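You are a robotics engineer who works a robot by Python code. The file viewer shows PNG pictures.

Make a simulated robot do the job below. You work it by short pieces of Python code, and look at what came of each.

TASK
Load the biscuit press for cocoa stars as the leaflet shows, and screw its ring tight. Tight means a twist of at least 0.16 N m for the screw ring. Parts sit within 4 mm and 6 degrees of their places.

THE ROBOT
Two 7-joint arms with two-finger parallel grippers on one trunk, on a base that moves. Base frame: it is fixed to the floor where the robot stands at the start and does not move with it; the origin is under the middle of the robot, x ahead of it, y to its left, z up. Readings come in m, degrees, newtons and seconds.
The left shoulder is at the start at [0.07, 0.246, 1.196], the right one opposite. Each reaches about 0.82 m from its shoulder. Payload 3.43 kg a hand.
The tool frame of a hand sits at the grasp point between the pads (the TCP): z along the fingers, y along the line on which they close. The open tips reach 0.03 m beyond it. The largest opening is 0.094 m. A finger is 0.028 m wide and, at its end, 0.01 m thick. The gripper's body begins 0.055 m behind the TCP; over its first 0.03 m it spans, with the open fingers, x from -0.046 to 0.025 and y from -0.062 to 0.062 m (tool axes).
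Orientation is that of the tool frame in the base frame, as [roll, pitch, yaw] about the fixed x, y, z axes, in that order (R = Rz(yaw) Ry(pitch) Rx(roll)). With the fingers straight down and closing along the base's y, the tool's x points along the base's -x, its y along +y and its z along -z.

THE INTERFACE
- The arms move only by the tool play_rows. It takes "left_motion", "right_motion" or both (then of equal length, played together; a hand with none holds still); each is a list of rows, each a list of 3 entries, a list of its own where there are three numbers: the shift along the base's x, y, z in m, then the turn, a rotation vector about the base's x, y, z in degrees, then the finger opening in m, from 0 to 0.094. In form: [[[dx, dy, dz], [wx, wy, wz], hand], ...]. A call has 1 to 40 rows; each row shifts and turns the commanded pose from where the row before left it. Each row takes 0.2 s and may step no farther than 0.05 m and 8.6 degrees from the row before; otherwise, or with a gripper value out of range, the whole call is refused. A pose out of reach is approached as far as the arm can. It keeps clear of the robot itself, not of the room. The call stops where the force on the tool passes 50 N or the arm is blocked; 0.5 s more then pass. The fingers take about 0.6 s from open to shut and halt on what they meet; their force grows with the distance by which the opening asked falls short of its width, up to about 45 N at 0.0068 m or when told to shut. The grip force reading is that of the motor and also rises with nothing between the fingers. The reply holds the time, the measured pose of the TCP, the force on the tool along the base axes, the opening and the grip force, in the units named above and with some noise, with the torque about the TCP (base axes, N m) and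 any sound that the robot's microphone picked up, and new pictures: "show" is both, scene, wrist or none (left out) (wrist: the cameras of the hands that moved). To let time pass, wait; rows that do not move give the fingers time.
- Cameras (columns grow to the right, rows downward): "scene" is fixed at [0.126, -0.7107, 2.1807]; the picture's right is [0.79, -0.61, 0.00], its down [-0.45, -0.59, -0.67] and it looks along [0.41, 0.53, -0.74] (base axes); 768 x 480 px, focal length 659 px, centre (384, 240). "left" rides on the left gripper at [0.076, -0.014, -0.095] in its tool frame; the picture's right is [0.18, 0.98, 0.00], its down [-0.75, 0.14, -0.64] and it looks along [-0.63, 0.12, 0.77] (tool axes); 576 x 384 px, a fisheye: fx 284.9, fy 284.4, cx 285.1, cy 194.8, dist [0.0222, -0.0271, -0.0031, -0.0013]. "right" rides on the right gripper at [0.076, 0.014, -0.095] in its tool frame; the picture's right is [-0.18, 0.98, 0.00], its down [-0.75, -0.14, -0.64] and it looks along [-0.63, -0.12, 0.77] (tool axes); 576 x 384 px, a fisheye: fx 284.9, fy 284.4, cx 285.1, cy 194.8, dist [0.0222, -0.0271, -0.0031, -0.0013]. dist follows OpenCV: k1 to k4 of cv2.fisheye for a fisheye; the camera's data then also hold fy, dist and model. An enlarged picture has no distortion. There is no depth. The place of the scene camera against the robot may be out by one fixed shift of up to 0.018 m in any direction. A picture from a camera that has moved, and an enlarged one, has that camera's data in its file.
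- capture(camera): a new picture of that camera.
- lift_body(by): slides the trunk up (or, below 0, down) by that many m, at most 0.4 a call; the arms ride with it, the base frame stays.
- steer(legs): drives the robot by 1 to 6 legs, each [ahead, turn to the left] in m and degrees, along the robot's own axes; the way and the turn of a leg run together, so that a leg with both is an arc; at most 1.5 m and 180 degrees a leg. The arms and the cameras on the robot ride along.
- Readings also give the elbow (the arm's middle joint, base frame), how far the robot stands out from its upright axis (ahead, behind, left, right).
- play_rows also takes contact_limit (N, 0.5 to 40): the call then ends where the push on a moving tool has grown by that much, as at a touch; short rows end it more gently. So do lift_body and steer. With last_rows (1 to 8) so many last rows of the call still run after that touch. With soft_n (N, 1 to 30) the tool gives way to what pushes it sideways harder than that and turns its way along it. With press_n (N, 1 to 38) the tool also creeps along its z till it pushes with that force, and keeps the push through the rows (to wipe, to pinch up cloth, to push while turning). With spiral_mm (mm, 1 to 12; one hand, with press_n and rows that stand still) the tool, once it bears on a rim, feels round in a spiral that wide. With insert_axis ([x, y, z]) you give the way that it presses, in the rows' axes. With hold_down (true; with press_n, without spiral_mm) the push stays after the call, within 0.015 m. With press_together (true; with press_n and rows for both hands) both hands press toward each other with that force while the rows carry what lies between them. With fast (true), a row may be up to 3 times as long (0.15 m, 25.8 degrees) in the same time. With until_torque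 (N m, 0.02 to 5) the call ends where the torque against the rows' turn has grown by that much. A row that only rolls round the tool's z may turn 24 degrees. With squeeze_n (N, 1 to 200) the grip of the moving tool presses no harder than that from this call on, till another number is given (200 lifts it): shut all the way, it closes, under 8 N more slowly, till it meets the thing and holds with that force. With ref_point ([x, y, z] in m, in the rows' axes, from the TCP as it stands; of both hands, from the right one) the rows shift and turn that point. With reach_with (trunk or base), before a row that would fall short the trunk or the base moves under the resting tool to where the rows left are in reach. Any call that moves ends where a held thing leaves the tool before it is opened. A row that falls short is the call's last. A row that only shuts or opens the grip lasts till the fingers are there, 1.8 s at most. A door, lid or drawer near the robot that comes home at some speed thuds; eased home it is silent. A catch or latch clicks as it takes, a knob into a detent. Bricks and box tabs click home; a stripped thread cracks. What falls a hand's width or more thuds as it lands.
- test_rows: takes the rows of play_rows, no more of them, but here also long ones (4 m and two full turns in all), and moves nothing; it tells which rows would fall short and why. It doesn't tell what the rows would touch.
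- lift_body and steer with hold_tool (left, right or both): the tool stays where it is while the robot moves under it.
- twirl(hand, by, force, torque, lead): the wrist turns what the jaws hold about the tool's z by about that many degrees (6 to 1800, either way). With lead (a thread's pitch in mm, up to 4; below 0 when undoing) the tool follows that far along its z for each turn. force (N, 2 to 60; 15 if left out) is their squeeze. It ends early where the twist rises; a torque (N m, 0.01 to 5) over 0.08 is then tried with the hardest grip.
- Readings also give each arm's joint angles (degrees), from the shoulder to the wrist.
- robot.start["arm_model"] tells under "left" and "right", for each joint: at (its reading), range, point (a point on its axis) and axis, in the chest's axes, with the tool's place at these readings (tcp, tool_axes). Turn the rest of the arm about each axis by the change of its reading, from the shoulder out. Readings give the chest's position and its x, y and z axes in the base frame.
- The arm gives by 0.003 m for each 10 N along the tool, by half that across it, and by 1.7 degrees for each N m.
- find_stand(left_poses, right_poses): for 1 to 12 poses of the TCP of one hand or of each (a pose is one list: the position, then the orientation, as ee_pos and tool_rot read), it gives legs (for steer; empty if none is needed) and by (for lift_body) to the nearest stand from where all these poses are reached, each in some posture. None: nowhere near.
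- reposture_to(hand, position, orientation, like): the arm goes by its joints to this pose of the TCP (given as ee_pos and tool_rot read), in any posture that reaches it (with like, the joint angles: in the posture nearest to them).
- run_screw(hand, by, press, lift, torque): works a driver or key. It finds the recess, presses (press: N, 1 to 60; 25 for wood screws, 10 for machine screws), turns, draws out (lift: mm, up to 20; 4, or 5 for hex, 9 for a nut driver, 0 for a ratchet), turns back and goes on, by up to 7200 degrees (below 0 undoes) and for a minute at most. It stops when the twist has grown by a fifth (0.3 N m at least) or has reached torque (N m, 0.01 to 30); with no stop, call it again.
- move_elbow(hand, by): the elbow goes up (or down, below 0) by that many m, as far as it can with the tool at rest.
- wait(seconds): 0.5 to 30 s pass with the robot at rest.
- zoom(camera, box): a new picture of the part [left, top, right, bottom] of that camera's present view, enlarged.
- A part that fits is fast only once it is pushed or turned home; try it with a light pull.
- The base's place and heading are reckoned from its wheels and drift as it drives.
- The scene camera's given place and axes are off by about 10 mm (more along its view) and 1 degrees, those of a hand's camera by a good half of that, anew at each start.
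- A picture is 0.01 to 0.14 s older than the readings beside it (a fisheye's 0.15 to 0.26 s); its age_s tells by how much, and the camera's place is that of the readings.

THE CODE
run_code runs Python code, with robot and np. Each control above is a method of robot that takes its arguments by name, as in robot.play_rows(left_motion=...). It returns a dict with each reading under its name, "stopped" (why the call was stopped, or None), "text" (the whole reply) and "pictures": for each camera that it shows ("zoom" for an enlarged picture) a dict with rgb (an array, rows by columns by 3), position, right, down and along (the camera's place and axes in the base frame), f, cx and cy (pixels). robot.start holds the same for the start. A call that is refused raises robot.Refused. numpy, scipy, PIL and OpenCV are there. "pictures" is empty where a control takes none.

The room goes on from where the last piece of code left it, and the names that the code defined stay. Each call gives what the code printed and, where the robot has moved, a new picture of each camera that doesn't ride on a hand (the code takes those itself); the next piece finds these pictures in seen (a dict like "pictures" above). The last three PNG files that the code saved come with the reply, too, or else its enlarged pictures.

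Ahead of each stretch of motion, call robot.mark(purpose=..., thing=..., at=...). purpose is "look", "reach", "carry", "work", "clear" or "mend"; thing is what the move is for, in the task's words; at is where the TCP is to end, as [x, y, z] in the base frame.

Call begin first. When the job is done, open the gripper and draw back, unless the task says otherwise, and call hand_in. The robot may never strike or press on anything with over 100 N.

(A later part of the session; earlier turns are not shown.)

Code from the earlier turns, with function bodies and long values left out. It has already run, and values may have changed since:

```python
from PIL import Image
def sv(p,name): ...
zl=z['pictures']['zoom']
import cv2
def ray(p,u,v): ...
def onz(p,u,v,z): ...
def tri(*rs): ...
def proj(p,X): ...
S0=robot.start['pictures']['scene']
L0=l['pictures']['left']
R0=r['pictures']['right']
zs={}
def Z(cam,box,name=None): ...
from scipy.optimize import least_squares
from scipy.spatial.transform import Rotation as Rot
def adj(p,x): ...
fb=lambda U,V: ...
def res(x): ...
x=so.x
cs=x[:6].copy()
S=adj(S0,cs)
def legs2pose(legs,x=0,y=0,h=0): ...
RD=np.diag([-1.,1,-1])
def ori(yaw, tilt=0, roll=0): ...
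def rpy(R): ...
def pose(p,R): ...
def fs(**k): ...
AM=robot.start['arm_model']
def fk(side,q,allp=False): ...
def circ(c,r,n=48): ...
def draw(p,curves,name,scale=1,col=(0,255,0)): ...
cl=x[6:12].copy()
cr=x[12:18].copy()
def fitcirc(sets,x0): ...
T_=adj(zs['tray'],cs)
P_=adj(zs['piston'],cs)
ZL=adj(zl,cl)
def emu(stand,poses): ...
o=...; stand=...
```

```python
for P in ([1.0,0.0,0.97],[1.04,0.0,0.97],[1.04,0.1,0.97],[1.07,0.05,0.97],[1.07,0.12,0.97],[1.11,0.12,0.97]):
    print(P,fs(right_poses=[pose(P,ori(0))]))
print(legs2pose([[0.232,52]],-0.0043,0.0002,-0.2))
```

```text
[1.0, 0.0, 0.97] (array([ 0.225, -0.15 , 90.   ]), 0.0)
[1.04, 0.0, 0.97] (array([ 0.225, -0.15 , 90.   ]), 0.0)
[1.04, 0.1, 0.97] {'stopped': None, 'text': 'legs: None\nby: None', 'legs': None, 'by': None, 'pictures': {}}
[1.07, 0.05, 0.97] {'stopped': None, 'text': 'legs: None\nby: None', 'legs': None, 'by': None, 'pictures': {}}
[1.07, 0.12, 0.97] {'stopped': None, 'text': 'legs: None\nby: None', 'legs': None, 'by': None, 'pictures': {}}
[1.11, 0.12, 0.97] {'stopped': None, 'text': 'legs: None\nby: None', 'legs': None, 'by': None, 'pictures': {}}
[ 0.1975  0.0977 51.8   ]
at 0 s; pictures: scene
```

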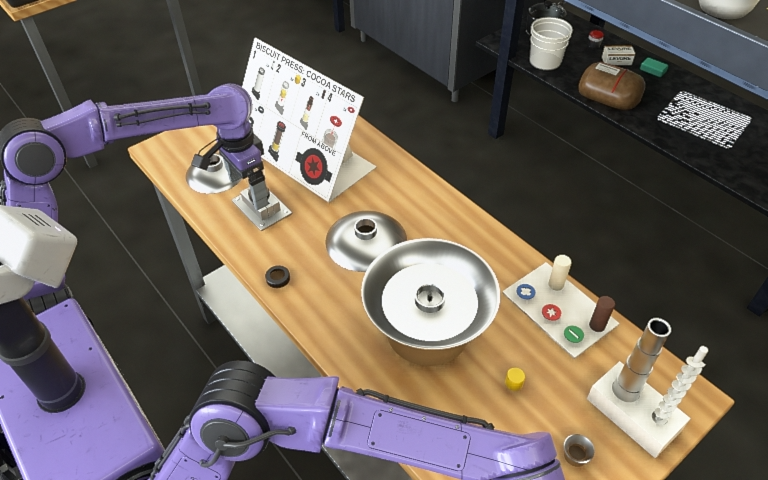

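```python
robot.mark(purpose='reach',thing='yellow piston of the biscuit press',at=[0.79,-0.29,0.93])
st=robot.steer(legs=[[0.23,52]])
print(st['text'])
r=robot.capture(camera='right');R1=r['pictures']['right'];sv(R1,'a.png')
l=robot.capture(camera='left');L1=l['pictures']['left'];sv(L1,'b.png')
zs['barrel']=Z('scene',[170,130,330,230],'c.png')
```

```text
time_s: 3.6
left_ee_pos: [0.2902, 0.6766, 1.2182]
left_tool_rot: [-179.9, 0.0, -127.5]
left_contact_force: [0.6, 0.5, -0.4]
left_moment: [0.02, 0.0, 0.01]
left_finger_gap: 0.094
left_finger_force: 0.1
left_joint angles: [161.9, 15.2, 8.9, 86.9, 10.0, -92.4, 35.5]
left_elbow: [0.0579, 0.4384, 1.4537]
right_ee_pos: [0.8921, 0.1284, 1.2236]
right_tool_rot: [-180.0, 0.1, -127.5]
right_contact_force: [-0.3, 0.4, -0.1]
right_moment: [0.0, -0.01, 0.03]
right_finger_gap: 0.0942
right_finger_force: 0.1
right_joint angles: [152.0, 2.8, -49.1, 78.8, 48.7, -96.8, -20.1]
right_elbow: [0.5599, 0.0994, 1.4405]
trunk travel left (down, up): [-0.776, 0.064]
robot x, y, heading: [0.1948, 0.0969, 52.4]
stands out: [0.574, 0.272, 0.379, 0.593]
chest position: [0.1975, 0.0976, 1.1962]
chest axes: [[0.6095, 0.7928, -0.0001], [-0.7928, 0.6095, 0.0001], [0.0002, 0.0, 1.0]]
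at 4 s; pictures: scene, a.png, b.png, c.png
```

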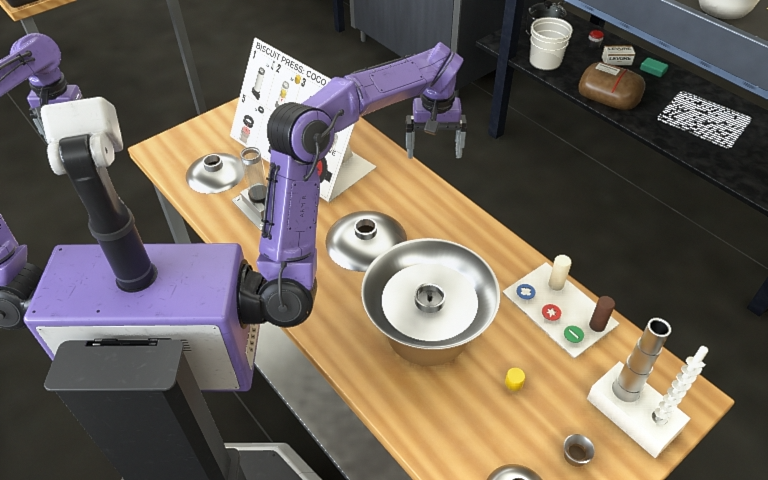

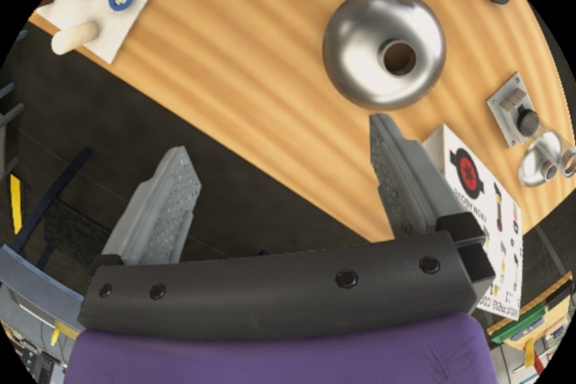

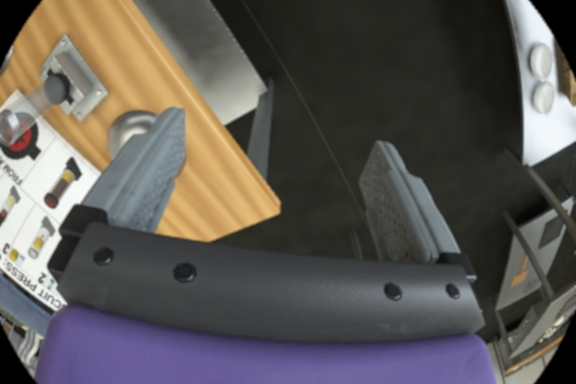

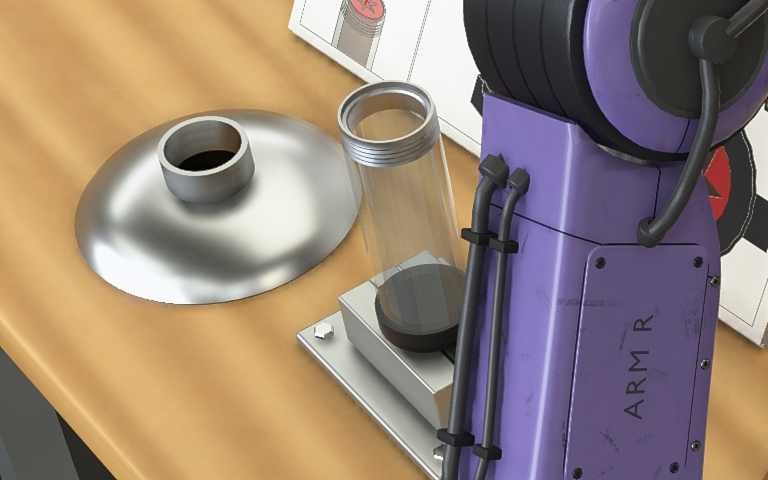

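```python
zs['mouth']=Z('scene',[219,135,283,175],'a.png')
zs['step5']=Z('scene',[215,85,311,150],'b.png')
zs['grip1']=Z('scene',[373,95,501,175],'c.png'); st1=st
for k in ('barrel','mouth','grip1'): print(k,{a:b for a,b in zs[k].items() if a in('f','cx','cy','position')})
```

```text
barrel {'position': array([ 0.126 , -0.7107,  2.1807]), 'f': 3165.1, 'cx': 1027.2, 'cy': 528.0}
mouth {'position': array([ 0.126 , -0.7107,  2.1807]), 'f': 7912.7, 'cx': 1980.0, 'cy': 1260.0}
grip1 {'position': array([ 0.126 , -0.7107,  2.1807]), 'f': 3956.4, 'cx': 66.0, 'cy': 870.0}
at 4 s; pictures: a.png, b.png, c.png
```

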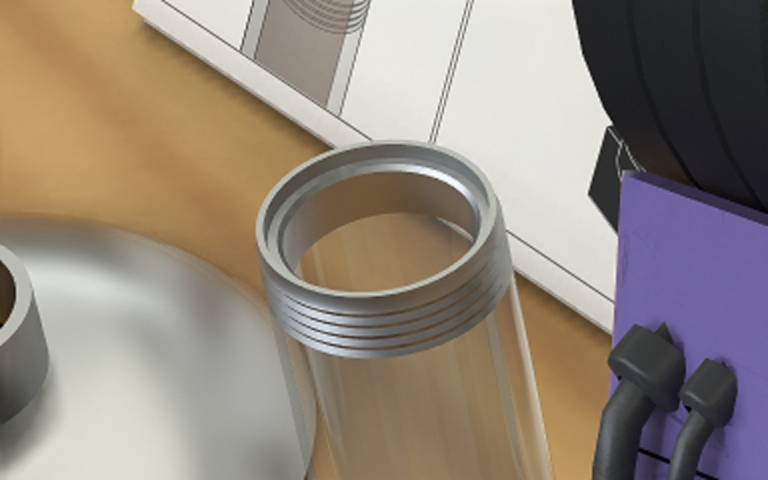

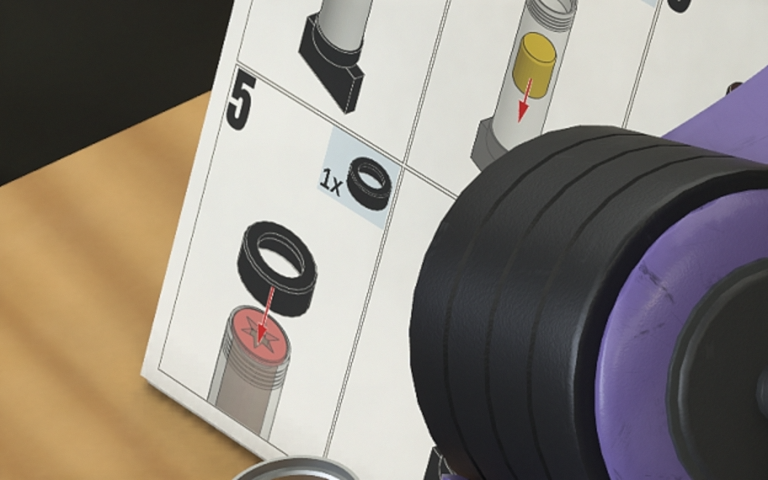

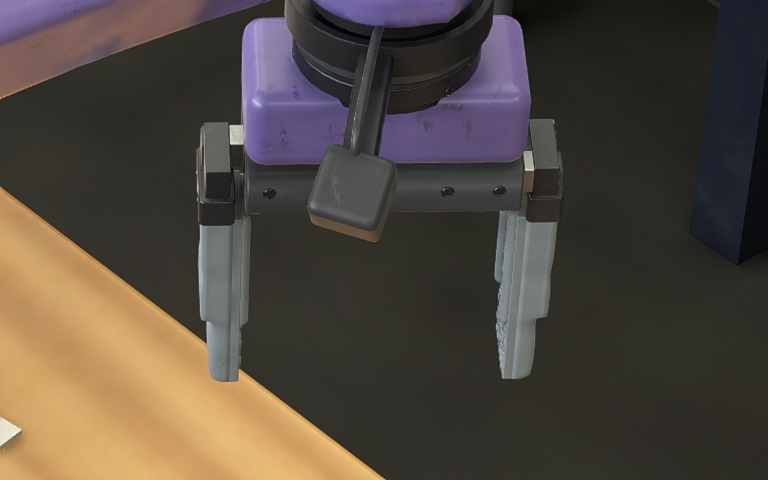

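```python
zs['R1h']=Z('right',[470,60,576,190],'a.png')
zs['R1t']=Z('right',[20,0,160,80],'b.png')
zs['L1h']=Z('left',[0,25,125,160],'c.png')
for k in ('R1h','R1t','L1h'): print(k,{a:b for a,b in zs[k].items() if a!='rgb'})
```

```text
R1h {'position': array([0.8328, 0.0761, 1.3188]), 'right': array([-0.6666,  0.7454, -0.0003]), 'down': array([0.5711, 0.511 , 0.6425]), 'along': array([ 0.4791,  0.4281, -0.7663]), 'f': 271.1, 'cx': -5.5, 'cy': 581.1, 'age_s': 0.224}
R1t {'position': array([0.8328, 0.0761, 1.3188]), 'right': array([-0.6666,  0.7454, -0.0003]), 'down': array([0.5711, 0.511 , 0.6425]), 'along': array([ 0.4791,  0.4281, -0.7663]), 'f': 341.4, 'cx': 731.9, 'cy': 731.9, 'age_s': 0.224}
L1h {'position': array([0.2539, 0.6078, 1.3125]), 'right': array([-0.8919,  0.4523,  0.0007]), 'down': array([0.3477, 0.6844, 0.6408]), 'along': array([ 0.2893,  0.5718, -0.7677]), 'f': 286.9, 'cx': 615.2, 'cy': 615.2, 'age_s': 0.204}
at 4 s; pictures: a.png, b.png, c.png
```

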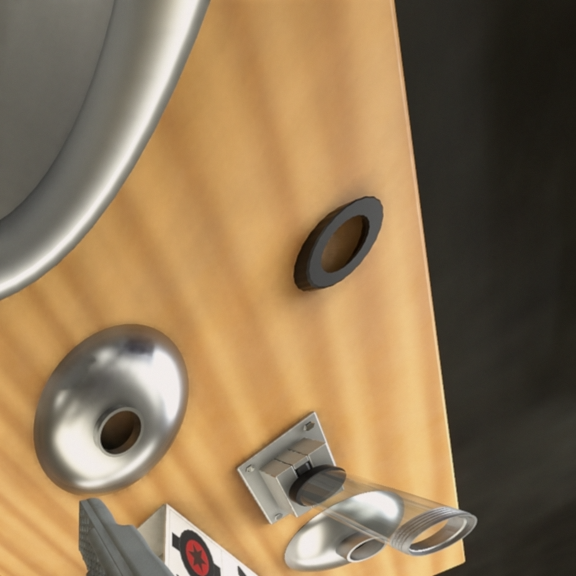

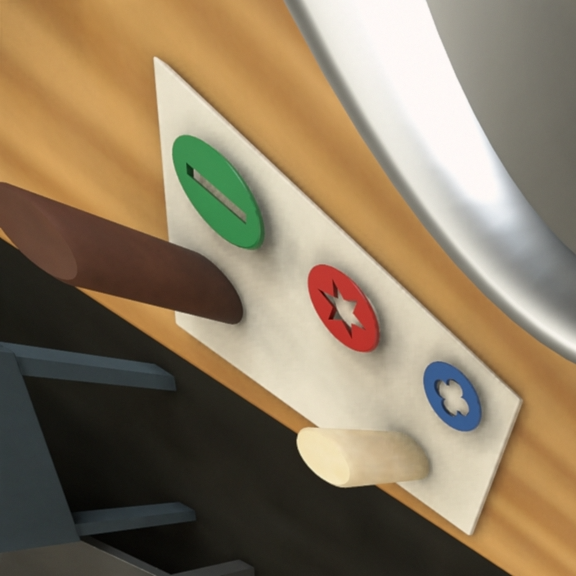

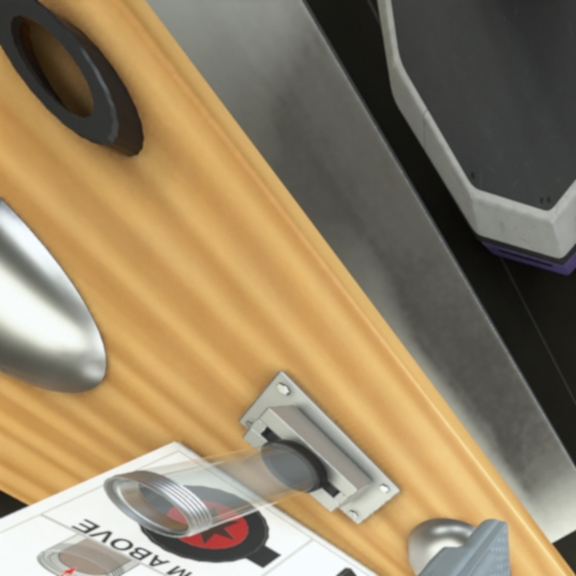

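```python
from scipy.spatial.transform import Slerp
from scipy.interpolate import BSpline
def getR(s,side='right'): return Rot.from_euler('xyz',s[side+'_tool_rot'],degrees=True).as_matrix()
cmd={'p':np.array(st['right_ee_pos'],float),'R':getR(st),'g':0.094}
def plan(wps,g=None,vmax=0.045,wmax=7.5,blend=0.06,nmin=3,start=None):
    c=start or cmd
    P=[c['p']]+[np.array(w[0],float) for w in wps]
    pts=[P[0]];idx=[0]
    for i in range(1,len(P)-1):
        a,b,d=P[i-1],P[i],P[i+1];bl=wps[i-1][2] if len(wps[i-1])>2 else blend
        la,lb=np.linalg.norm(b-a),np.linalg.norm(d-b)
        p0=b+(a-b)*min(bl/la,0.5 if i>1 else 0.8);p2=b+(d-b)*min(bl/lb,0.5 if i<len(P)-2 else 0.8)
        for t in np.linspace(0,1,21): pts.append((1-t)**2*p0+2*t*(1-t)*b+t*t*p2)
        idx.append(len(pts)-11)
    pts.append(P[-1]);idx.append(len(pts)-1);pts=np.array(pts)
    s=np.r_[0,np.cumsum(np.linalg.norm(np.diff(pts,axis=0),axis=1)+1e-7)];L=s[-1]
    ks=[0]+[s[idx[i+1]]/L for i,w in enumerate(wps) if w[1] is not None];Rs=[c['R']]+[w[1] for w in wps if w[1] is not None]
    if wps[-1][1] is None: ks.append(1.0);Rs.append(Rs[-1])
    sl=Slerp(ks,Rot.from_matrix(np.array(Rs)))
    g=c['g'] if g is None else g
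    for n in range(nmin,200):
        k=np.arange(n);w=np.minimum(1,np.minimum((k+0.7)/3,(n-k-0.5)/3.5));u=np.clip(np.r_[0,np.cumsum(w)/w.sum()],0,1)
        X=np.stack([np.interp(u*L,s,pts[:,j]) for j in range(3)],1);Q=sl(u)
        dX=np.diff(X,axis=0);dW=(Q[1:]*Q[:-1].inv()).as_rotvec(degrees=True)
        if np.linalg.norm(dX,axis=1).max()<=vmax and np.linalg.norm(dW,axis=1).max()<=wmax: break
    return [[list(map(float,dX[i])),list(map(float,dW[i])),float(g)] for i in range(n)]
def brief(s,side='right'):
    print('t',s['time_s'],'stop',s['stopped'],'\n pos',s[side+'_ee_pos'],'rot',s[side+'_tool_rot'],'F',s[side+'_contact_force'],'M',s[side+'_moment'],'gap',s[side+'_finger_gap'],s[side+'_finger_force'],'\n q',s[side+'_joint angles'],'elbow',s[side+'_elbow'],'chest',s['chest position'])
    for k in s:
        if k not in robot.start and k!='pictures': print(' ',k,s[k])
def play(rows,**k):
    global st
    st=robot.play_rows(right_motion=rows,**k)
    if st['stopped'] is None:
        for d,w,g in rows: cmd['p']=cmd['p']+np.array(d);cmd['R']=Rot.from_rotvec(w,degrees=True).as_matrix()@cmd['R']
    else: cmd['p']=np.array(st['right_ee_pos'],float);cmd['R']=getR(st)
    cmd['g']=rows[-1][2]
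    brief(st);print(' cmd',cmd['p'],'err mm',1000*(np.array(st['right_ee_pos'])-cmd['p']),'deg',Rot.from_matrix(getR(st)@cmd['R'].T).as_rotvec(degrees=True))
    return st
def go(wps,g=None,pk={},**k):
    rows=plan(wps,g,**k);assert len(rows)<=40,len(rows)
    t=robot.test_rows(right_motion=rows)['text']
    assert t.startswith('every row'),t
    return play(rows,**pk)
def cap(cam,name=None):
    p=robot.capture(camera=cam)['pictures'][cam]
    if name: sv(p,name)
    return p
for i in range(3):
    p=cap('right');print(p['position'],p['along'])
zs['R1disc']=Z('right',[60,0,130,30]);zs['R1neck']=Z('right',[365,25,435,95]);zs['R1bolt']=Z('right',[480,65,550,155]);zs['R1mouth']=Z('right',[540,135,576,190]);zs['R1leaf']=Z('right',[415,110,505,210])
zs['L1mouth']=Z('left',[0,100,45,155]);zs['L1bolt']=Z('left',[30,30,115,125])
robot.mark(purpose='reach',thing='yellow piston',at=[0.789,-0.29,0.93])
go([([0.80,-0.27,1.17],None,0.12),([0.789,-0.29,1.02],ori(10))],g=0.066)
R2=cap('right','a.png');st2=st
```

```text
[0.8328 0.0761 1.3188] [ 0.4791  0.4281 -0.7663]
[0.8328 0.0761 1.3188] [ 0.4791  0.4281 -0.7663]
[0.8328 0.0761 1.3188] [ 0.4791  0.4281 -0.7663]
t 7.2 stop None 
 pos [0.7897, -0.2905, 1.0195] rot [179.9, -0.1, -170.2] F [-0.1, -0.2, 0.9] M [0.01, 0.01, 0.03] gap 0.066 0.0 
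 q [151.0, 36.9, -93.5, 97.0, 56.7, -64.4, -58.3] elbow [0.6568, -0.0342, 1.3829] chest [0.1976, 0.0978, 1.1962]
  right joints allow a turn about the tool's z of [230.0, -120.0]
 cmd [ 0.789 -0.29   1.02 ] err mm [ 0.7 -0.5 -0.5] deg [ 0.0813  0.1157 -0.2001]
at 7 s; pictures: scene, a.png
```

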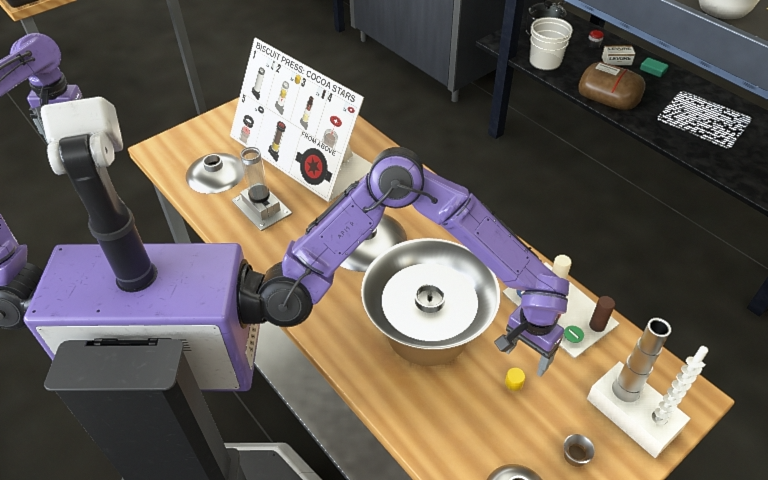

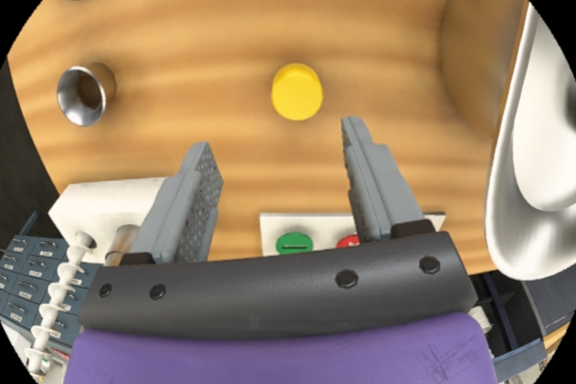

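```python
zs['R2p']=Z('right',[258,52,338,132],'a.png')
zs['R2f1']=Z('right',[160,125,240,205],'b.png')
zs['R2f2']=Z('right',[315,105,395,185],'c.png')
zs['R2fun']=Z('right',[45,52,125,132]);zs['R2blk']=Z('right',[40,150,180,250]);zs['R2tray']=Z('right',[250,190,370,270]);zs['R2tray2']=Z('right',[410,190,470,250])
zs['grip2']=Z('scene',[470,315,598,395])
def toolpts(s,P): return np.array(s['right_ee_pos'])+np.array(P)@getR(s).T
for k in ('R2f1','R2f2'):
    print(k,proj(zs[k],toolpts(st2,[[0.014,-0.033,0.03],[-0.014,-0.033,0.03],[0.014,0.033,0.03],[-0.014,0.033,0.03]])))
print({a:b for a,b in R2.items() if a!='rgb'})
print(getR(st2).T@(R2['position']-np.array(st2['right_ee_pos'])),getR(st1).T@(R1['position']-np.array(st1['right_ee_pos'])),getR(robot.start).T@(R0['position']-np.array(robot.start['right_ee_pos'])))
for s_,p in ((robot.start,R0),(st1,R1),(st2,R2)): print(getR(s_).T@np.array([p['right'],p['down'],p['along']]).T)
```

```text
R2f1 [[ 414.0209  171.3089]
 [ 522.2512  446.7527]
 [1265.1985   27.5008]
 [1279.4335  333.8898]]
R2f2 [[-650.6505  306.4857]
 [-540.6705  586.3824]
 [ 214.2877  160.3527]
 [ 228.7528  471.6949]]
{'position': array([ 0.7107, -0.2894,  1.1142]), 'right': array([0.013 , 0.9999, 0.0013]), 'down': array([ 0.7673, -0.0108,  0.6411]), 'along': array([ 0.6411, -0.0072, -0.7674]), 'f': 284.9, 'cx': 285.1, 'cy': 194.8, 'fy': 284.4, 'dist': array([ 0.0222, -0.0271, -0.0031, -0.0013]), 'model': 'fisheye', 'age_s': 0.22}
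[ 0.0778  0.0147 -0.0945] [ 0.0774  0.0152 -0.0953] [ 0.0788  0.0155 -0.0957]
[[-0.1837 -0.7525 -0.6325]
 [ 0.9829 -0.1412 -0.1176]
 [-0.0008 -0.6433  0.7656]]
[[-0.1856 -0.7542 -0.63  ]
 [ 0.9826 -0.142  -0.1195]
 [ 0.0006 -0.6412  0.7674]]
[[-0.183  -0.7531 -0.6319]
 [ 0.9831 -0.1401 -0.1176]
 [ 0.0001 -0.6427  0.7661]]
at 7 s; pictures: a.png, b.png, c.png
```

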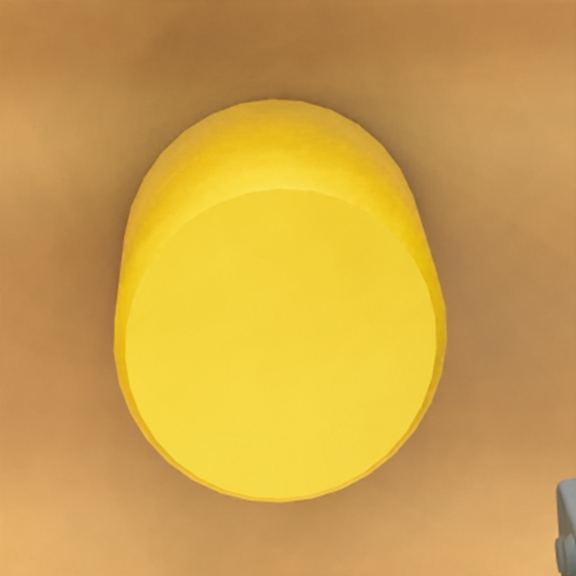

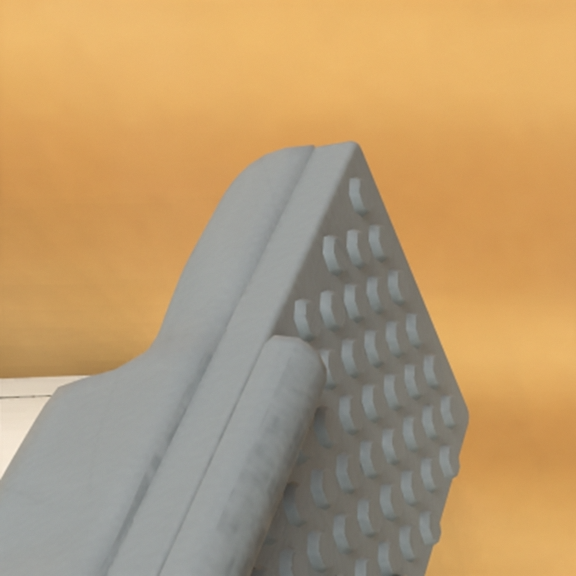

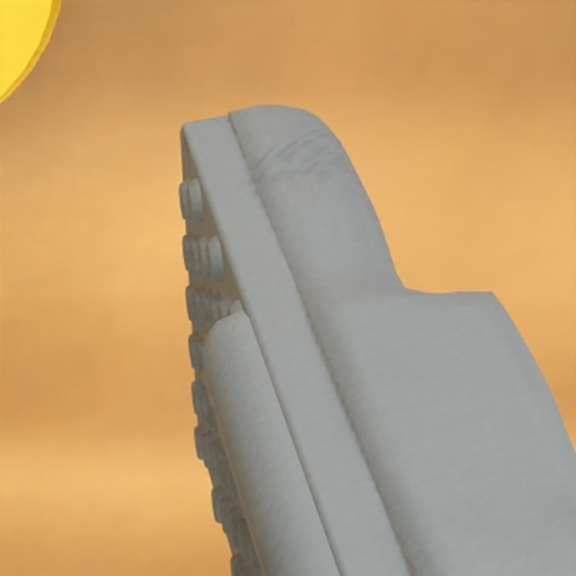

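```python
def mont(keys,name):
    Image.fromarray(np.concatenate([np.asarray(zs[k]['rgb']).astype(np.uint8) for k in keys],1)).save(name)
mont(['R2fun','R2blk'],'a.png');mont(['R2tray','R2tray2'],'b.png');sv(zs['grip2'],'c.png')
```

```text
at 7 s; pictures: a.png, b.png, c.png
```

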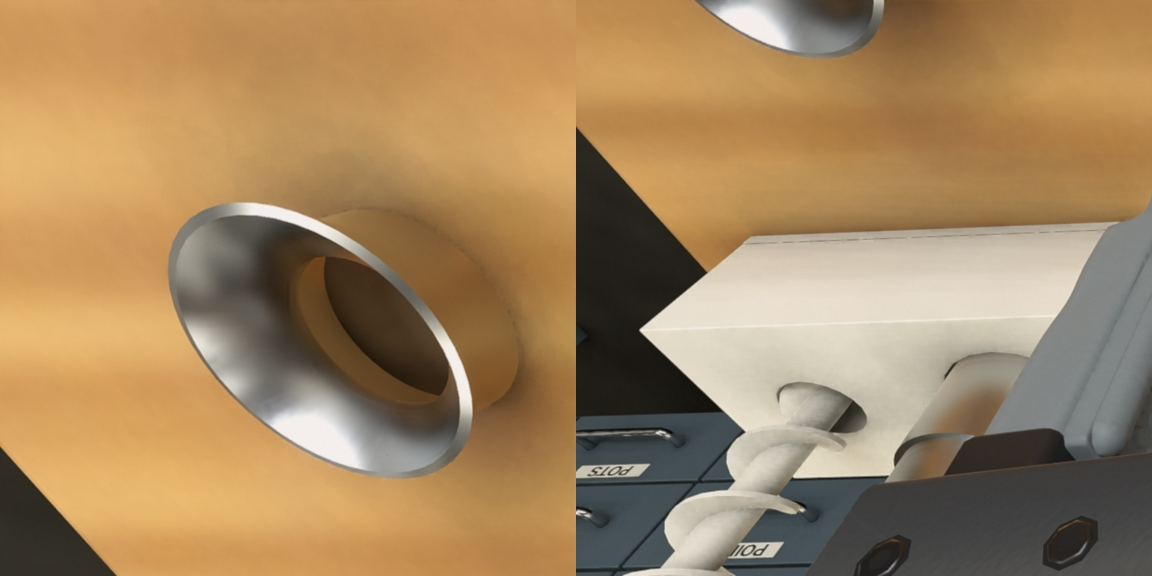

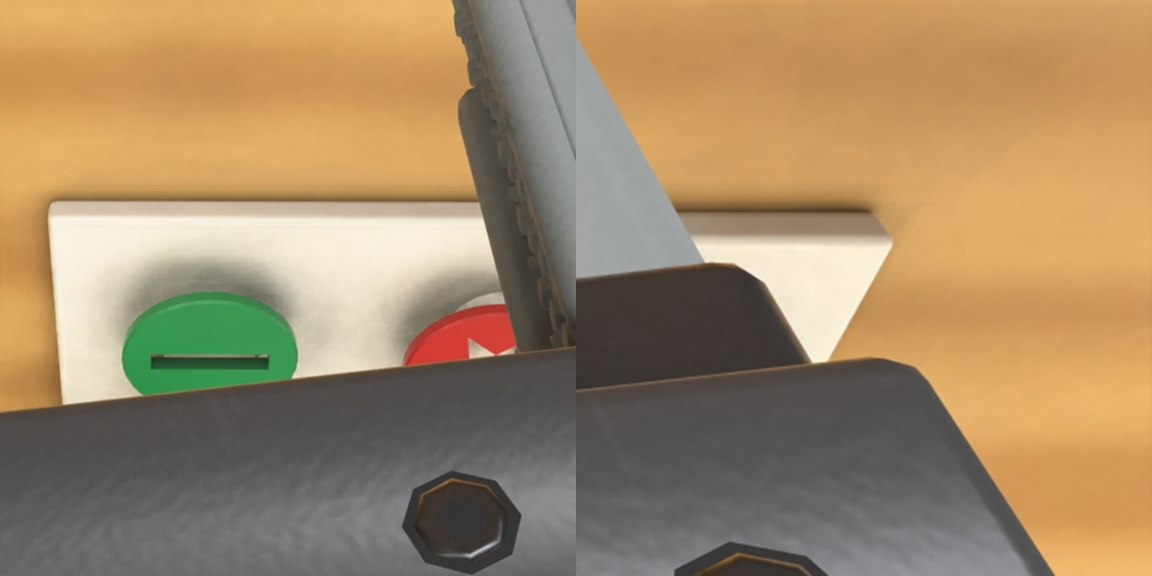

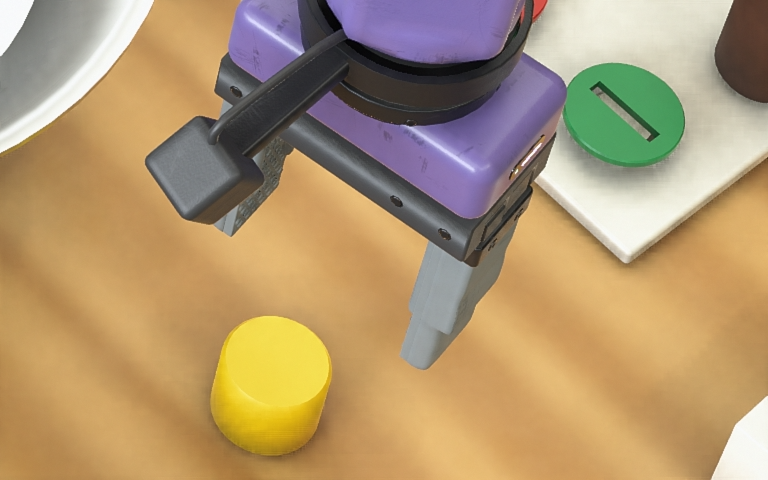

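```python
mont(['R1disc','R1neck'],'a.png');mont(['R1bolt','R1mouth'],'b.png');mont(['L1mouth','L1bolt'],'c.png')
```

```text
at 7 s; pictures: a.png, b.png, c.png
```

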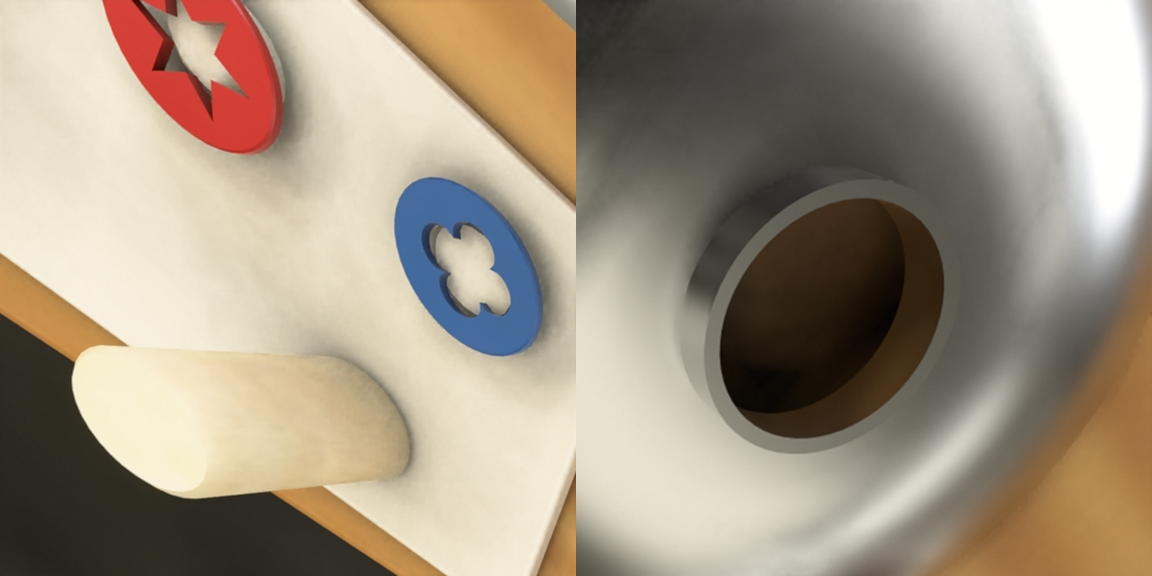

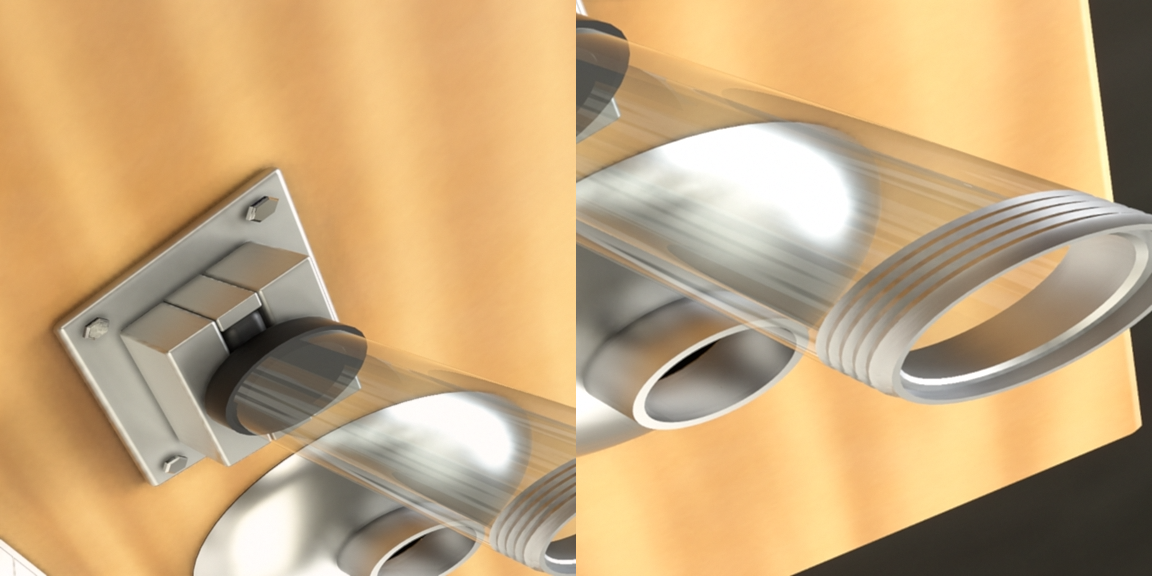

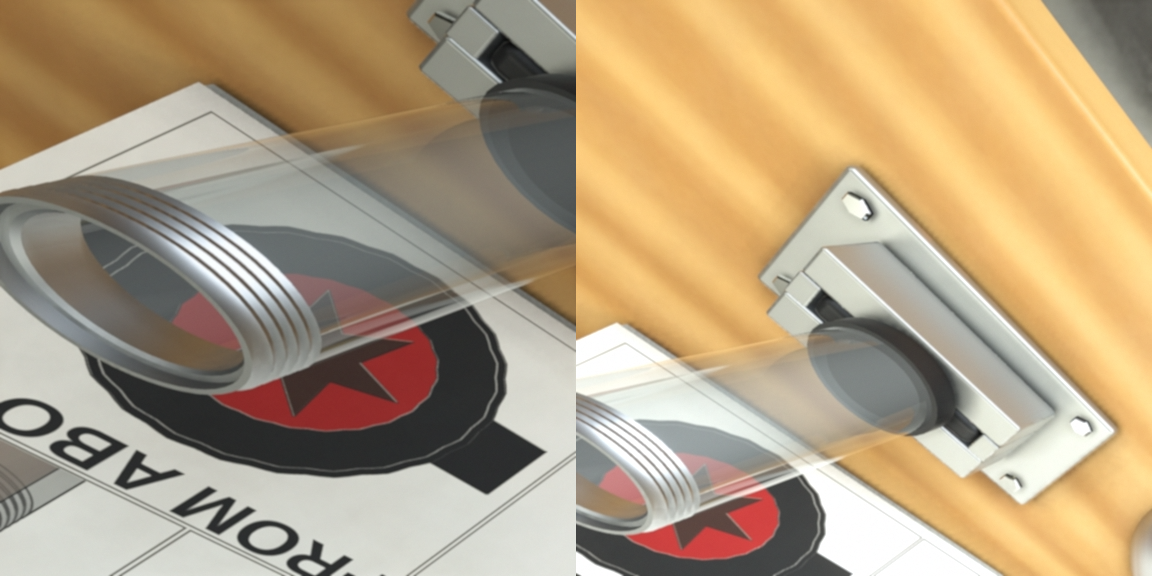

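```python
zs['hold2']=Z('scene',[198,160,326,240],'a.png');zs['neck']=Z('scene',[285,170,413,250],'b.png');sv(zs['R1leaf'],'c.png')
```

```text
at 7 s; pictures: a.png, b.png, c.png
```

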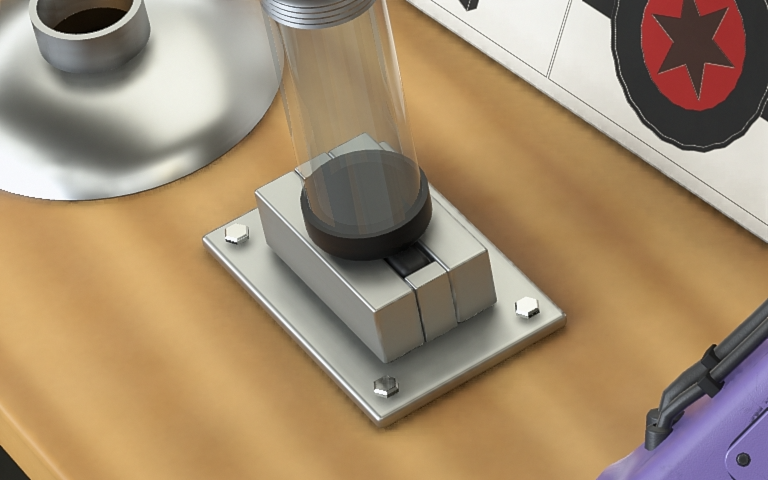

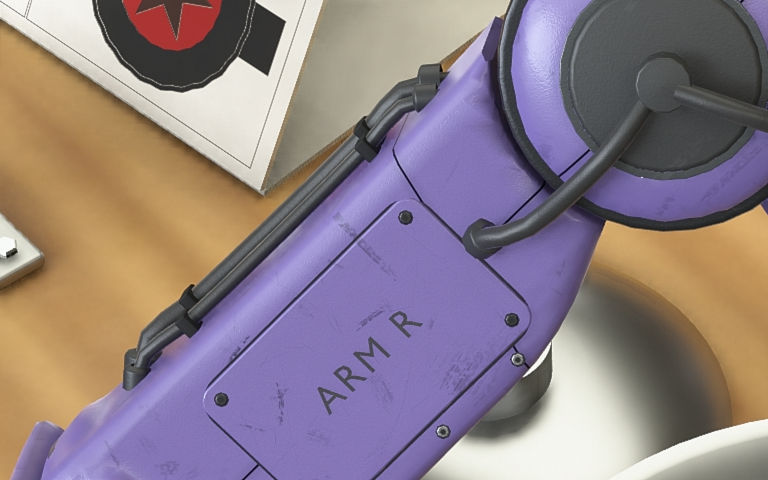

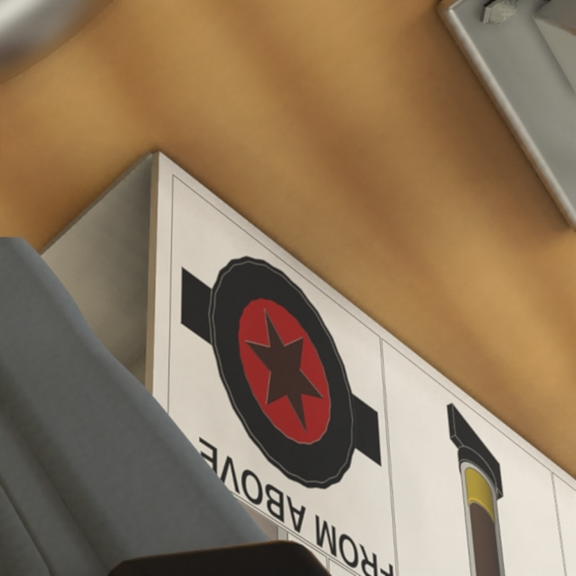

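```python
def camM(p): 
    U,_,Vt=np.linalg.svd(np.array([p['right'],p['down'],p['along']]).T);return U@Vt
def adjc(p,x):  # correction in camera axes
    M=camM(p);q=dict(p);q['position']=np.array(p['position'])+M@x[:3];M=M@Rot.from_rotvec(x[3:6]).as_matrix()
    q['right'],q['down'],q['along']=M.T;return q
def pre(p,t):
    q=dict(p);R=Rot.from_euler('z',t[2]).as_matrix();q['position']=R@p['position']+[t[0],t[1],0]
    for k in('right','down','along'): q[k]=R@p[k]
    return q
mount_obs=[(robot.start,R0),(st1,R1),(st2,R2)]
def mount():
    t=np.mean([getR(s).T@(p['position']-np.array(s['right_ee_pos'])) for s,p in mount_obs],0)
    M=Rot.from_matrix(np.array([getR(s).T@camM(p) for s,p in mount_obs])).mean().as_matrix();return t,M
MT,MM=mount()
def tool(p): R=camM(p)@MM.T;return p['position']-R@MT,R
PT={
'b1':[('s',zs['hold2'],386,384.5),('r',zs['R1bolt'],265,208),('l',zs['L1bolt'],280,206),('l0',zl,83,208)],
'b2':[('s',zs['hold2'],236,231),('l',zs['L1bolt'],504,427),('l0',zl,239,231)],
'b3':[('s',zs['hold2'],526,304.5),('r',zs['R1bolt'],97,329),('l0',zl,51,294)],
'b4':[('r',zs['R1bolt'],177,465),('l',zs['L1bolt'],434,483)],
'h1':[('s',zs['hold2'],376,310),('r',zs['R1bolt'],308,257),('l',zs['L1bolt'],248,249)],
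'h2':[('s',zs['hold2'],255,191),('l',zs['L1bolt'],425,446)],
'h3':[('s',zs['hold2'],488,248),('r',zs['R1bolt'],168,352),('l',zs['L1bolt'],191,313)],
'leaf':[('s',zs['neck'],251,168),('r',zs['R1leaf'],174,175),('l',zs['L1mouth'],212,112),('l0',zs['L2'],426,301)],
'neck1':[('s',S0,*fb(731,259)),('r',zs['R1neck'],256,318),('l0',zs['L2'],167,302.5)],
'k1':[('s',zs['blk'],506,424),('r',zs['R2blk'],174,237),('r0',zs['R1'],222,519)],
'k1t':[('s',zs['blk'],546,367),('r',zs['R2blk'],63,330)],
'k2':[('s',zs['blk'],177,138),('r0',zs['R1'],408,493)],
't1':[('s',zs['grip2'],627,257),('r',zs['R2tray'],49,217),('r',zs['R1t'],154,59)],
't2':[('s',zs['tray'],16,98),('r',zs['R2tray2'],317,243),('r',zs['R1t'],520,404)],
't3':[('s',zs['tray'],717,290),('r',zs['R1t'],176,323)],
'g1':[('s',zs['grip2'],599,81),('r',zs['R2tray'],269,369)],
'g2':[('s',zs['grip2'],651,143),('r',zs['R2tray'],151,354)],
'blue':[('s',zs['tray'],156,97),('r',zs['R1disc'],467,268)],
'red':[('s',zs['tray'],310.5,220.5),('r',zs['R1t'],342,308)],
'ring':[('s',zs['ring'],386,231),('l0',zs['L1'],250.5,290),('r',zs['R1h'],345,243)],
}
CI={
'fun':([0.772,-0.481,0.909,0.03],[('r',zs['R2fun'],[(168,272),(240,202),(473,415),(400,478)]),('s',zs['blk'],[(66,362),(130,308),(214,392),(152,447)]),('r0',zs['R1'],[(291,438),(367,432),(328,408),(330,464)])]),
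'piston':([0.789,-0.29,0.916,0.018],[('r',zs['R2p'],[(126,345),(280,189),(436,335),(280,498)]),('s',zs['piston'],[(340,205),(388,167),(443,215),(395,255)])]),
'mouth':([0.632,0.52,1.07,0.025],[('s',zs['mouth'],[(256,228),(390,140),(502,210),(365,298)]),('r',zs['R1mouth'],[(318,378),(370,404),(555,223)]),('l',zs['L1mouth'],[(20,196),(248,362),(205,395)])]),
}
FT=[('r',zs['R2f1'],R2,1,-1,0.066,357,141),('r',zs['R2f1'],R2,-1,-1,0.066,469,415),('r',zs['R2f2'],R2,1,1,0.066,181,124),
    ('s',zs['grip1'],R1,1,1,0.0942,238,381),('s',zs['grip1'],R1,1,-1,0.0942,502,379),('s',zs['grip2'],R2,1,1,0.066,231,236),('s',zs['grip2'],R2,1,-1,0.066,400,355)]
def C(cam,p,x=None):
    x=CAL if x is None else x
    if cam=='s': return adj(p,x[0:6])
    q=adjc(p,x[6:12] if cam[0]=='l' else x[12:18])
    return pre(q,x[18:21]) if cam.endswith('0') else q
def BA(verbose=True):
    global CAL,W
    pn,cn=list(PT),list(CI)
    def res(x,rep=False):
        r=[x[0:3]/0.013,x[3:6]/np.radians(0.7),x[6:9]/0.004,x[9:12]/np.radians(0.4),x[12:15]/0.004,x[15:18]/np.radians(0.4),x[18:20]/0.005,[x[20]/0.01],(x[21:24]-[0.014,0.0008,0.03])/[0.0005,0.0005,0.0005]];lab=['prior']*len(r)
        cache={}
        def cc(cam,p):
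            if id(p) not in cache: cache[id(p)]=C(cam,p,x)
            return cache[id(p)]
        def sig(cam,q,X):
            d=abs((X-q['position'])@q['along']);return np.hypot(1.0*d/q['f'] if q['f']>700 or cam!='s' else 0.4*d/q['f'],0.0003)
        i=24
        for n in pn:
            X=x[i:i+3];i+=3
            for cam,p,u,v in PT[n]:
                q=cc(cam,p);o,d=ray(q,u,v);e=(X-o)-d*((X-o)@d);r.append(e/sig(cam,q,X));lab.append(n+cam)
        for n in cn:
            X=x[i:i+4];i+=4
            for cam,p,pts in CI[n][1]:
                q=cc(cam,p);r.append(np.array([np.linalg.norm(onz(q,u,v,X[2])[:2]-X[:2])-X[3] for u,v in pts])/sig(cam,q,X[:3])*min(1,np.sqrt(4/len(pts))));lab.append(n+cam)
        for cam,p,ref,sx,sy,g,u,v in FT:
            tp,tR=tool(ref);X=tp+tR@np.array([sx*x[21],sy*(g/2+x[22]),x[23]]);q=cc(cam,p);o,d=ray(q,u,v);r.append(((X-o)-d*((X-o)@d))/(sig(cam,q,X)*(1.5 if cam=='s' else 0.7)));lab.append('tip'+cam)
        if rep: print([(l_,round(float(np.linalg.norm(a)),1)) for l_,a in zip(lab,r) if np.linalg.norm(a)>1.5])
        return np.concatenate(r)
    x0=np.r_[CAL,np.concatenate([tri(*[ray(C(c,p),u,v) for c,p,u,v in PT[n]])[0] for n in pn]),np.concatenate([CI[n][0] for n in cn])]
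    so=least_squares(res,x0,x_scale=0.01,loss='soft_l1',f_scale=1.5,max_nfev=25);x=so.x;CAL=x[:24].copy();sd=np.sqrt(np.diag(np.linalg.inv(so.jac.T@so.jac)))
    W={};i=24;SD={}
    for n in pn: W[n]=x[i:i+3];SD[n]=sd[i:i+3];i+=3
    for n in cn: W[n]=x[i:i+4];SD[n]=sd[i:i+4];i+=4
    print('cost',so.cost,len(so.fun));res(x,True)
    for i in range(3):print(1000*x[6*i:6*i+3],np.degrees(x[6*i+3:6*i+6]),'+-',1000*sd[6*i:6*i+3])
    print(x[18:24])
    for n in W:
        if verbose or n in cn: print(n,W[n],np.round(1000*SD[n],1))
CAL=np.r_[cs,np.zeros(15),0.014,0.0008,0.03]
BA()
```

```text
cost 60.23246900735052 234
[('prior', 3.6), ('prior', 1.6), ('h2s', 3.1), ('h2l', 18.1), ('t1r', 2.0)]
[ 16.7145  29.1757 -33.4297] [ 0.0966  0.7634 -0.2554] +- [3.6572 3.5159 2.9314]
[2.4617 2.1022 3.2006] [-0.0389  0.5853 -0.2427] +- [1.918  1.4864 2.2208]
[4.0524 3.0372 1.7795] [ 0.2576 -0.3    -0.2358] +- [0.5054 0.5188 0.9951]
[0.001  0.0001 0.0009 0.0137 0.0009 0.03  ]
b1 [0.5987 0.4548 0.89  ] [1.3 1.2 2.1]
b2 [0.5936 0.5791 0.8904] [1.6 1.4 2.3]
b3 [0.6731 0.4587 0.8897] [1.4 1.4 2.2]
b4 [0.6682 0.5822 0.8891] [1.7 1.5 2.1]
h1 [0.6069 0.4686 0.9201] [1.3 1.2 2. ]
h2 [0.6043 0.5681 0.9201] [2.  1.5 2.5]
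h3 [0.6646 0.4705 0.9204] [1.3 1.3 2. ]
leaf [0.7862 0.4311 0.8899] [1.4 1.3 2.1]
neck1 [0.7836 0.2482 0.9336] [1.  0.9 1.9]
k1 [ 0.8891 -0.5688  0.8795] [1.1 1.  1.5]
k1t [ 0.8894 -0.5687  0.9338] [1.  0.9 1.4]
k2 [ 0.8833 -0.3987  0.879 ] [2.3 1.  3.3]
t1 [ 0.9353 -0.3177  0.8855] [1.3 0.6 1.5]
t2 [ 0.9409 -0.0876  0.8841] [1.2 0.8 1.4]
t3 [ 1.084  -0.3196  0.8867] [1.5 1.1 1.8]
g1 [ 0.9758 -0.2636  0.8995] [1.6 0.7 1.8]
g2 [ 0.9709 -0.2936  0.8984] [1.5 0.7 1.7]
blue [ 0.9739 -0.1287  0.9   ] [1.1 0.8 1.4]
red [ 0.977  -0.2072  0.9007] [1.2 0.9 1.6]
ring [0.5388 0.2807 0.8967] [1.1 1.1 2.1]
fun [ 0.7703 -0.468   0.9108  0.0296] [0.7 0.6 1.1 0.2]
piston [ 0.7886 -0.2781  0.9129  0.0179] [0.8 0.3 1.7 0.2]
mouth [0.6337 0.5179 1.0722 0.025 ] [1.1 1.2 1.6 0.2]
at 7 s; pictures: none, as the robot has not moved
```

```python
PT['h2'][1]=('l',zs['L1bolt'],445,429)
BA(False)
pp=np.r_[W['piston'][:2],0.928]
robot.mark(purpose='reach',thing='yellow piston',at=list(map(float,pp)))
go([(pp+[0,0,0.04],None,0.03),(pp,ori(10))],vmax=0.03)
R3=cap('right','a.png');st3=st;mount_obs.append((st3,R3))
zs['R3p']=Z('right',[215,95,345,225],'b.png')
q=C('r',zs['R3p']);draw(q,[circ(W['piston'][:3],W['piston'][3])],'b.png')
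```

```text
cost 21.723710076104545 234
[('prior', 3.6), ('t1r', 2.0), ('mouths', 1.8)]
[ 15.6318  30.9234 -32.3311] [ 0.0179  0.7421 -0.2975] +- [3.6897 3.5578 2.9282]
[2.7859 2.2677 4.7072] [-0.1861  0.4557 -0.1372] +- [1.9076 1.4908 2.2663]
[4.329  2.8715 1.8454] [ 0.1983 -0.4044 -0.2467] +- [0.5142 0.521  1.0006]
[-0.0003 -0.0008  0.0029  0.0136  0.0009  0.03  ]
fun [ 0.7703 -0.4683  0.9108  0.0296] [0.7 0.6 1.1 0.2]
piston [ 0.7888 -0.2782  0.9127  0.0179] [0.8 0.3 1.7 0.2]
mouth [0.6342 0.5183 1.0714 0.025 ] [1.1 1.2 1.7 0.2]
t 8.9 stop None 
 pos [0.7881, -0.2774, 0.9272] rot [179.9, -0.1, -170.2] F [0.1, -0.9, 0.3] M [0.02, -0.01, 0.01] gap 0.066 0.0 
 q [147.5, 45.9, -84.5, 97.4, 57.2, -51.1, -64.3] elbow [0.6787, -0.0571, 1.3463] chest [0.1976, 0.0977, 1.196]
  right joints allow a turn about the tool's z of [240.0, -120.0]
 cmd [ 0.7888 -0.2782  0.928 ] err mm [-0.7199  0.796  -0.8   ] deg [ 0.0813  0.1157 -0.2001]
at 9 s; pictures: scene, a.png, b.png
```

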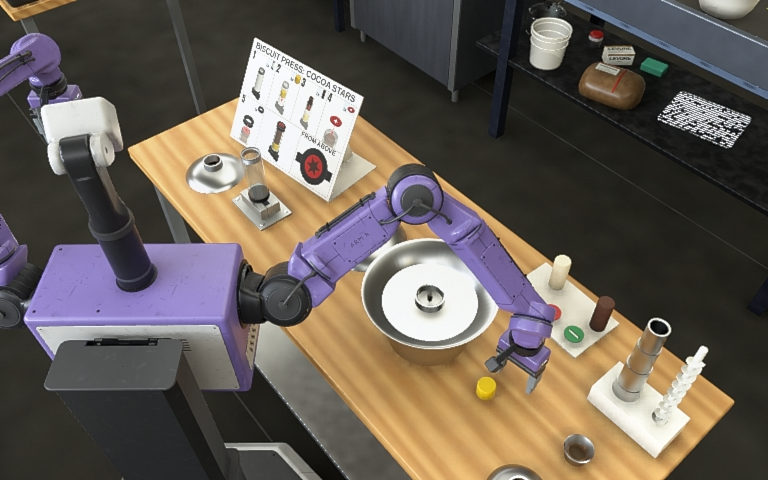

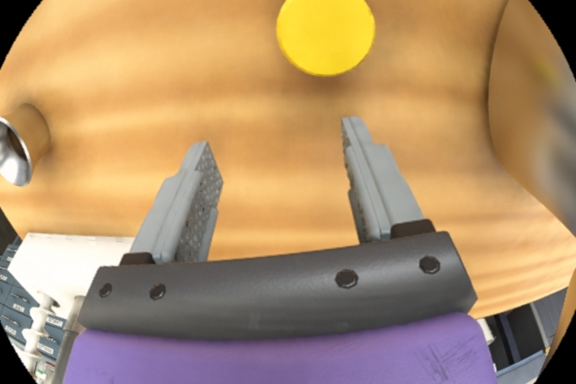

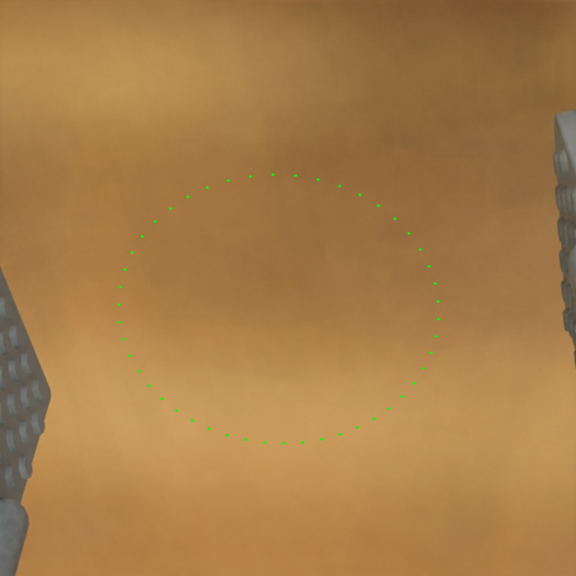

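```python
zs['R3p']=Z('right',[265,0,385,90],'a.png')
zs['piston2']=Z('scene',[432,335,560,415],'b.png')
for k in ('R3p','piston2'): print(k,{a:b for a,b in zs[k].items() if a in('f','cx','cy')})
print(st['text'])
```

```text
R3p {'f': 1100.9, 'cx': 91.9, 'cy': 972.9}
piston2 {'f': 3956.4, 'cx': -288.0, 'cy': -570.0}
time_s: 8.9
left_ee_pos: [0.2903, 0.6767, 1.2183]
left_tool_rot: [-179.9, 0.0, -127.5]
left_contact_force: [0.1, -0.4, -0.5]
left_moment: [0.01, 0.01, 0.04]
left_finger_gap: 0.094
left_finger_force: 0.1
left_joint angles: [162.0, 15.2, 8.9, 86.9, 10.0, -92.5, 35.5]
left_elbow: [0.0579, 0.4384, 1.4537]
right_ee_pos: [0.7881, -0.2774, 0.9272]
right_tool_rot: [179.9, -0.1, -170.2]
right_contact_force: [0.1, -0.9, 0.3]
right_moment: [0.02, -0.01, 0.01]
right_finger_gap: 0.066
right_finger_force: 0.0
right_joint angles: [147.5, 45.9, -84.5, 97.4, 57.2, -51.1, -64.3]
right_elbow: [0.6787, -0.0571, 1.3463]
right joints allow a turn about the tool's z of: [240.0, -120.0]
trunk travel left (down, up): [-0.776, 0.064]
robot x, y, heading: [0.195, 0.0971, 52.4]
stands out: [0.574, 0.272, 0.379, 0.753]
chest position: [0.1976, 0.0977, 1.196]
chest axes: [[0.6095, 0.7928, 0.0], [-0.7928, 0.6095, 0.0001], [0.0001, -0.0001, 1.0]]
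at 9 s; pictures: a.png, b.png
```

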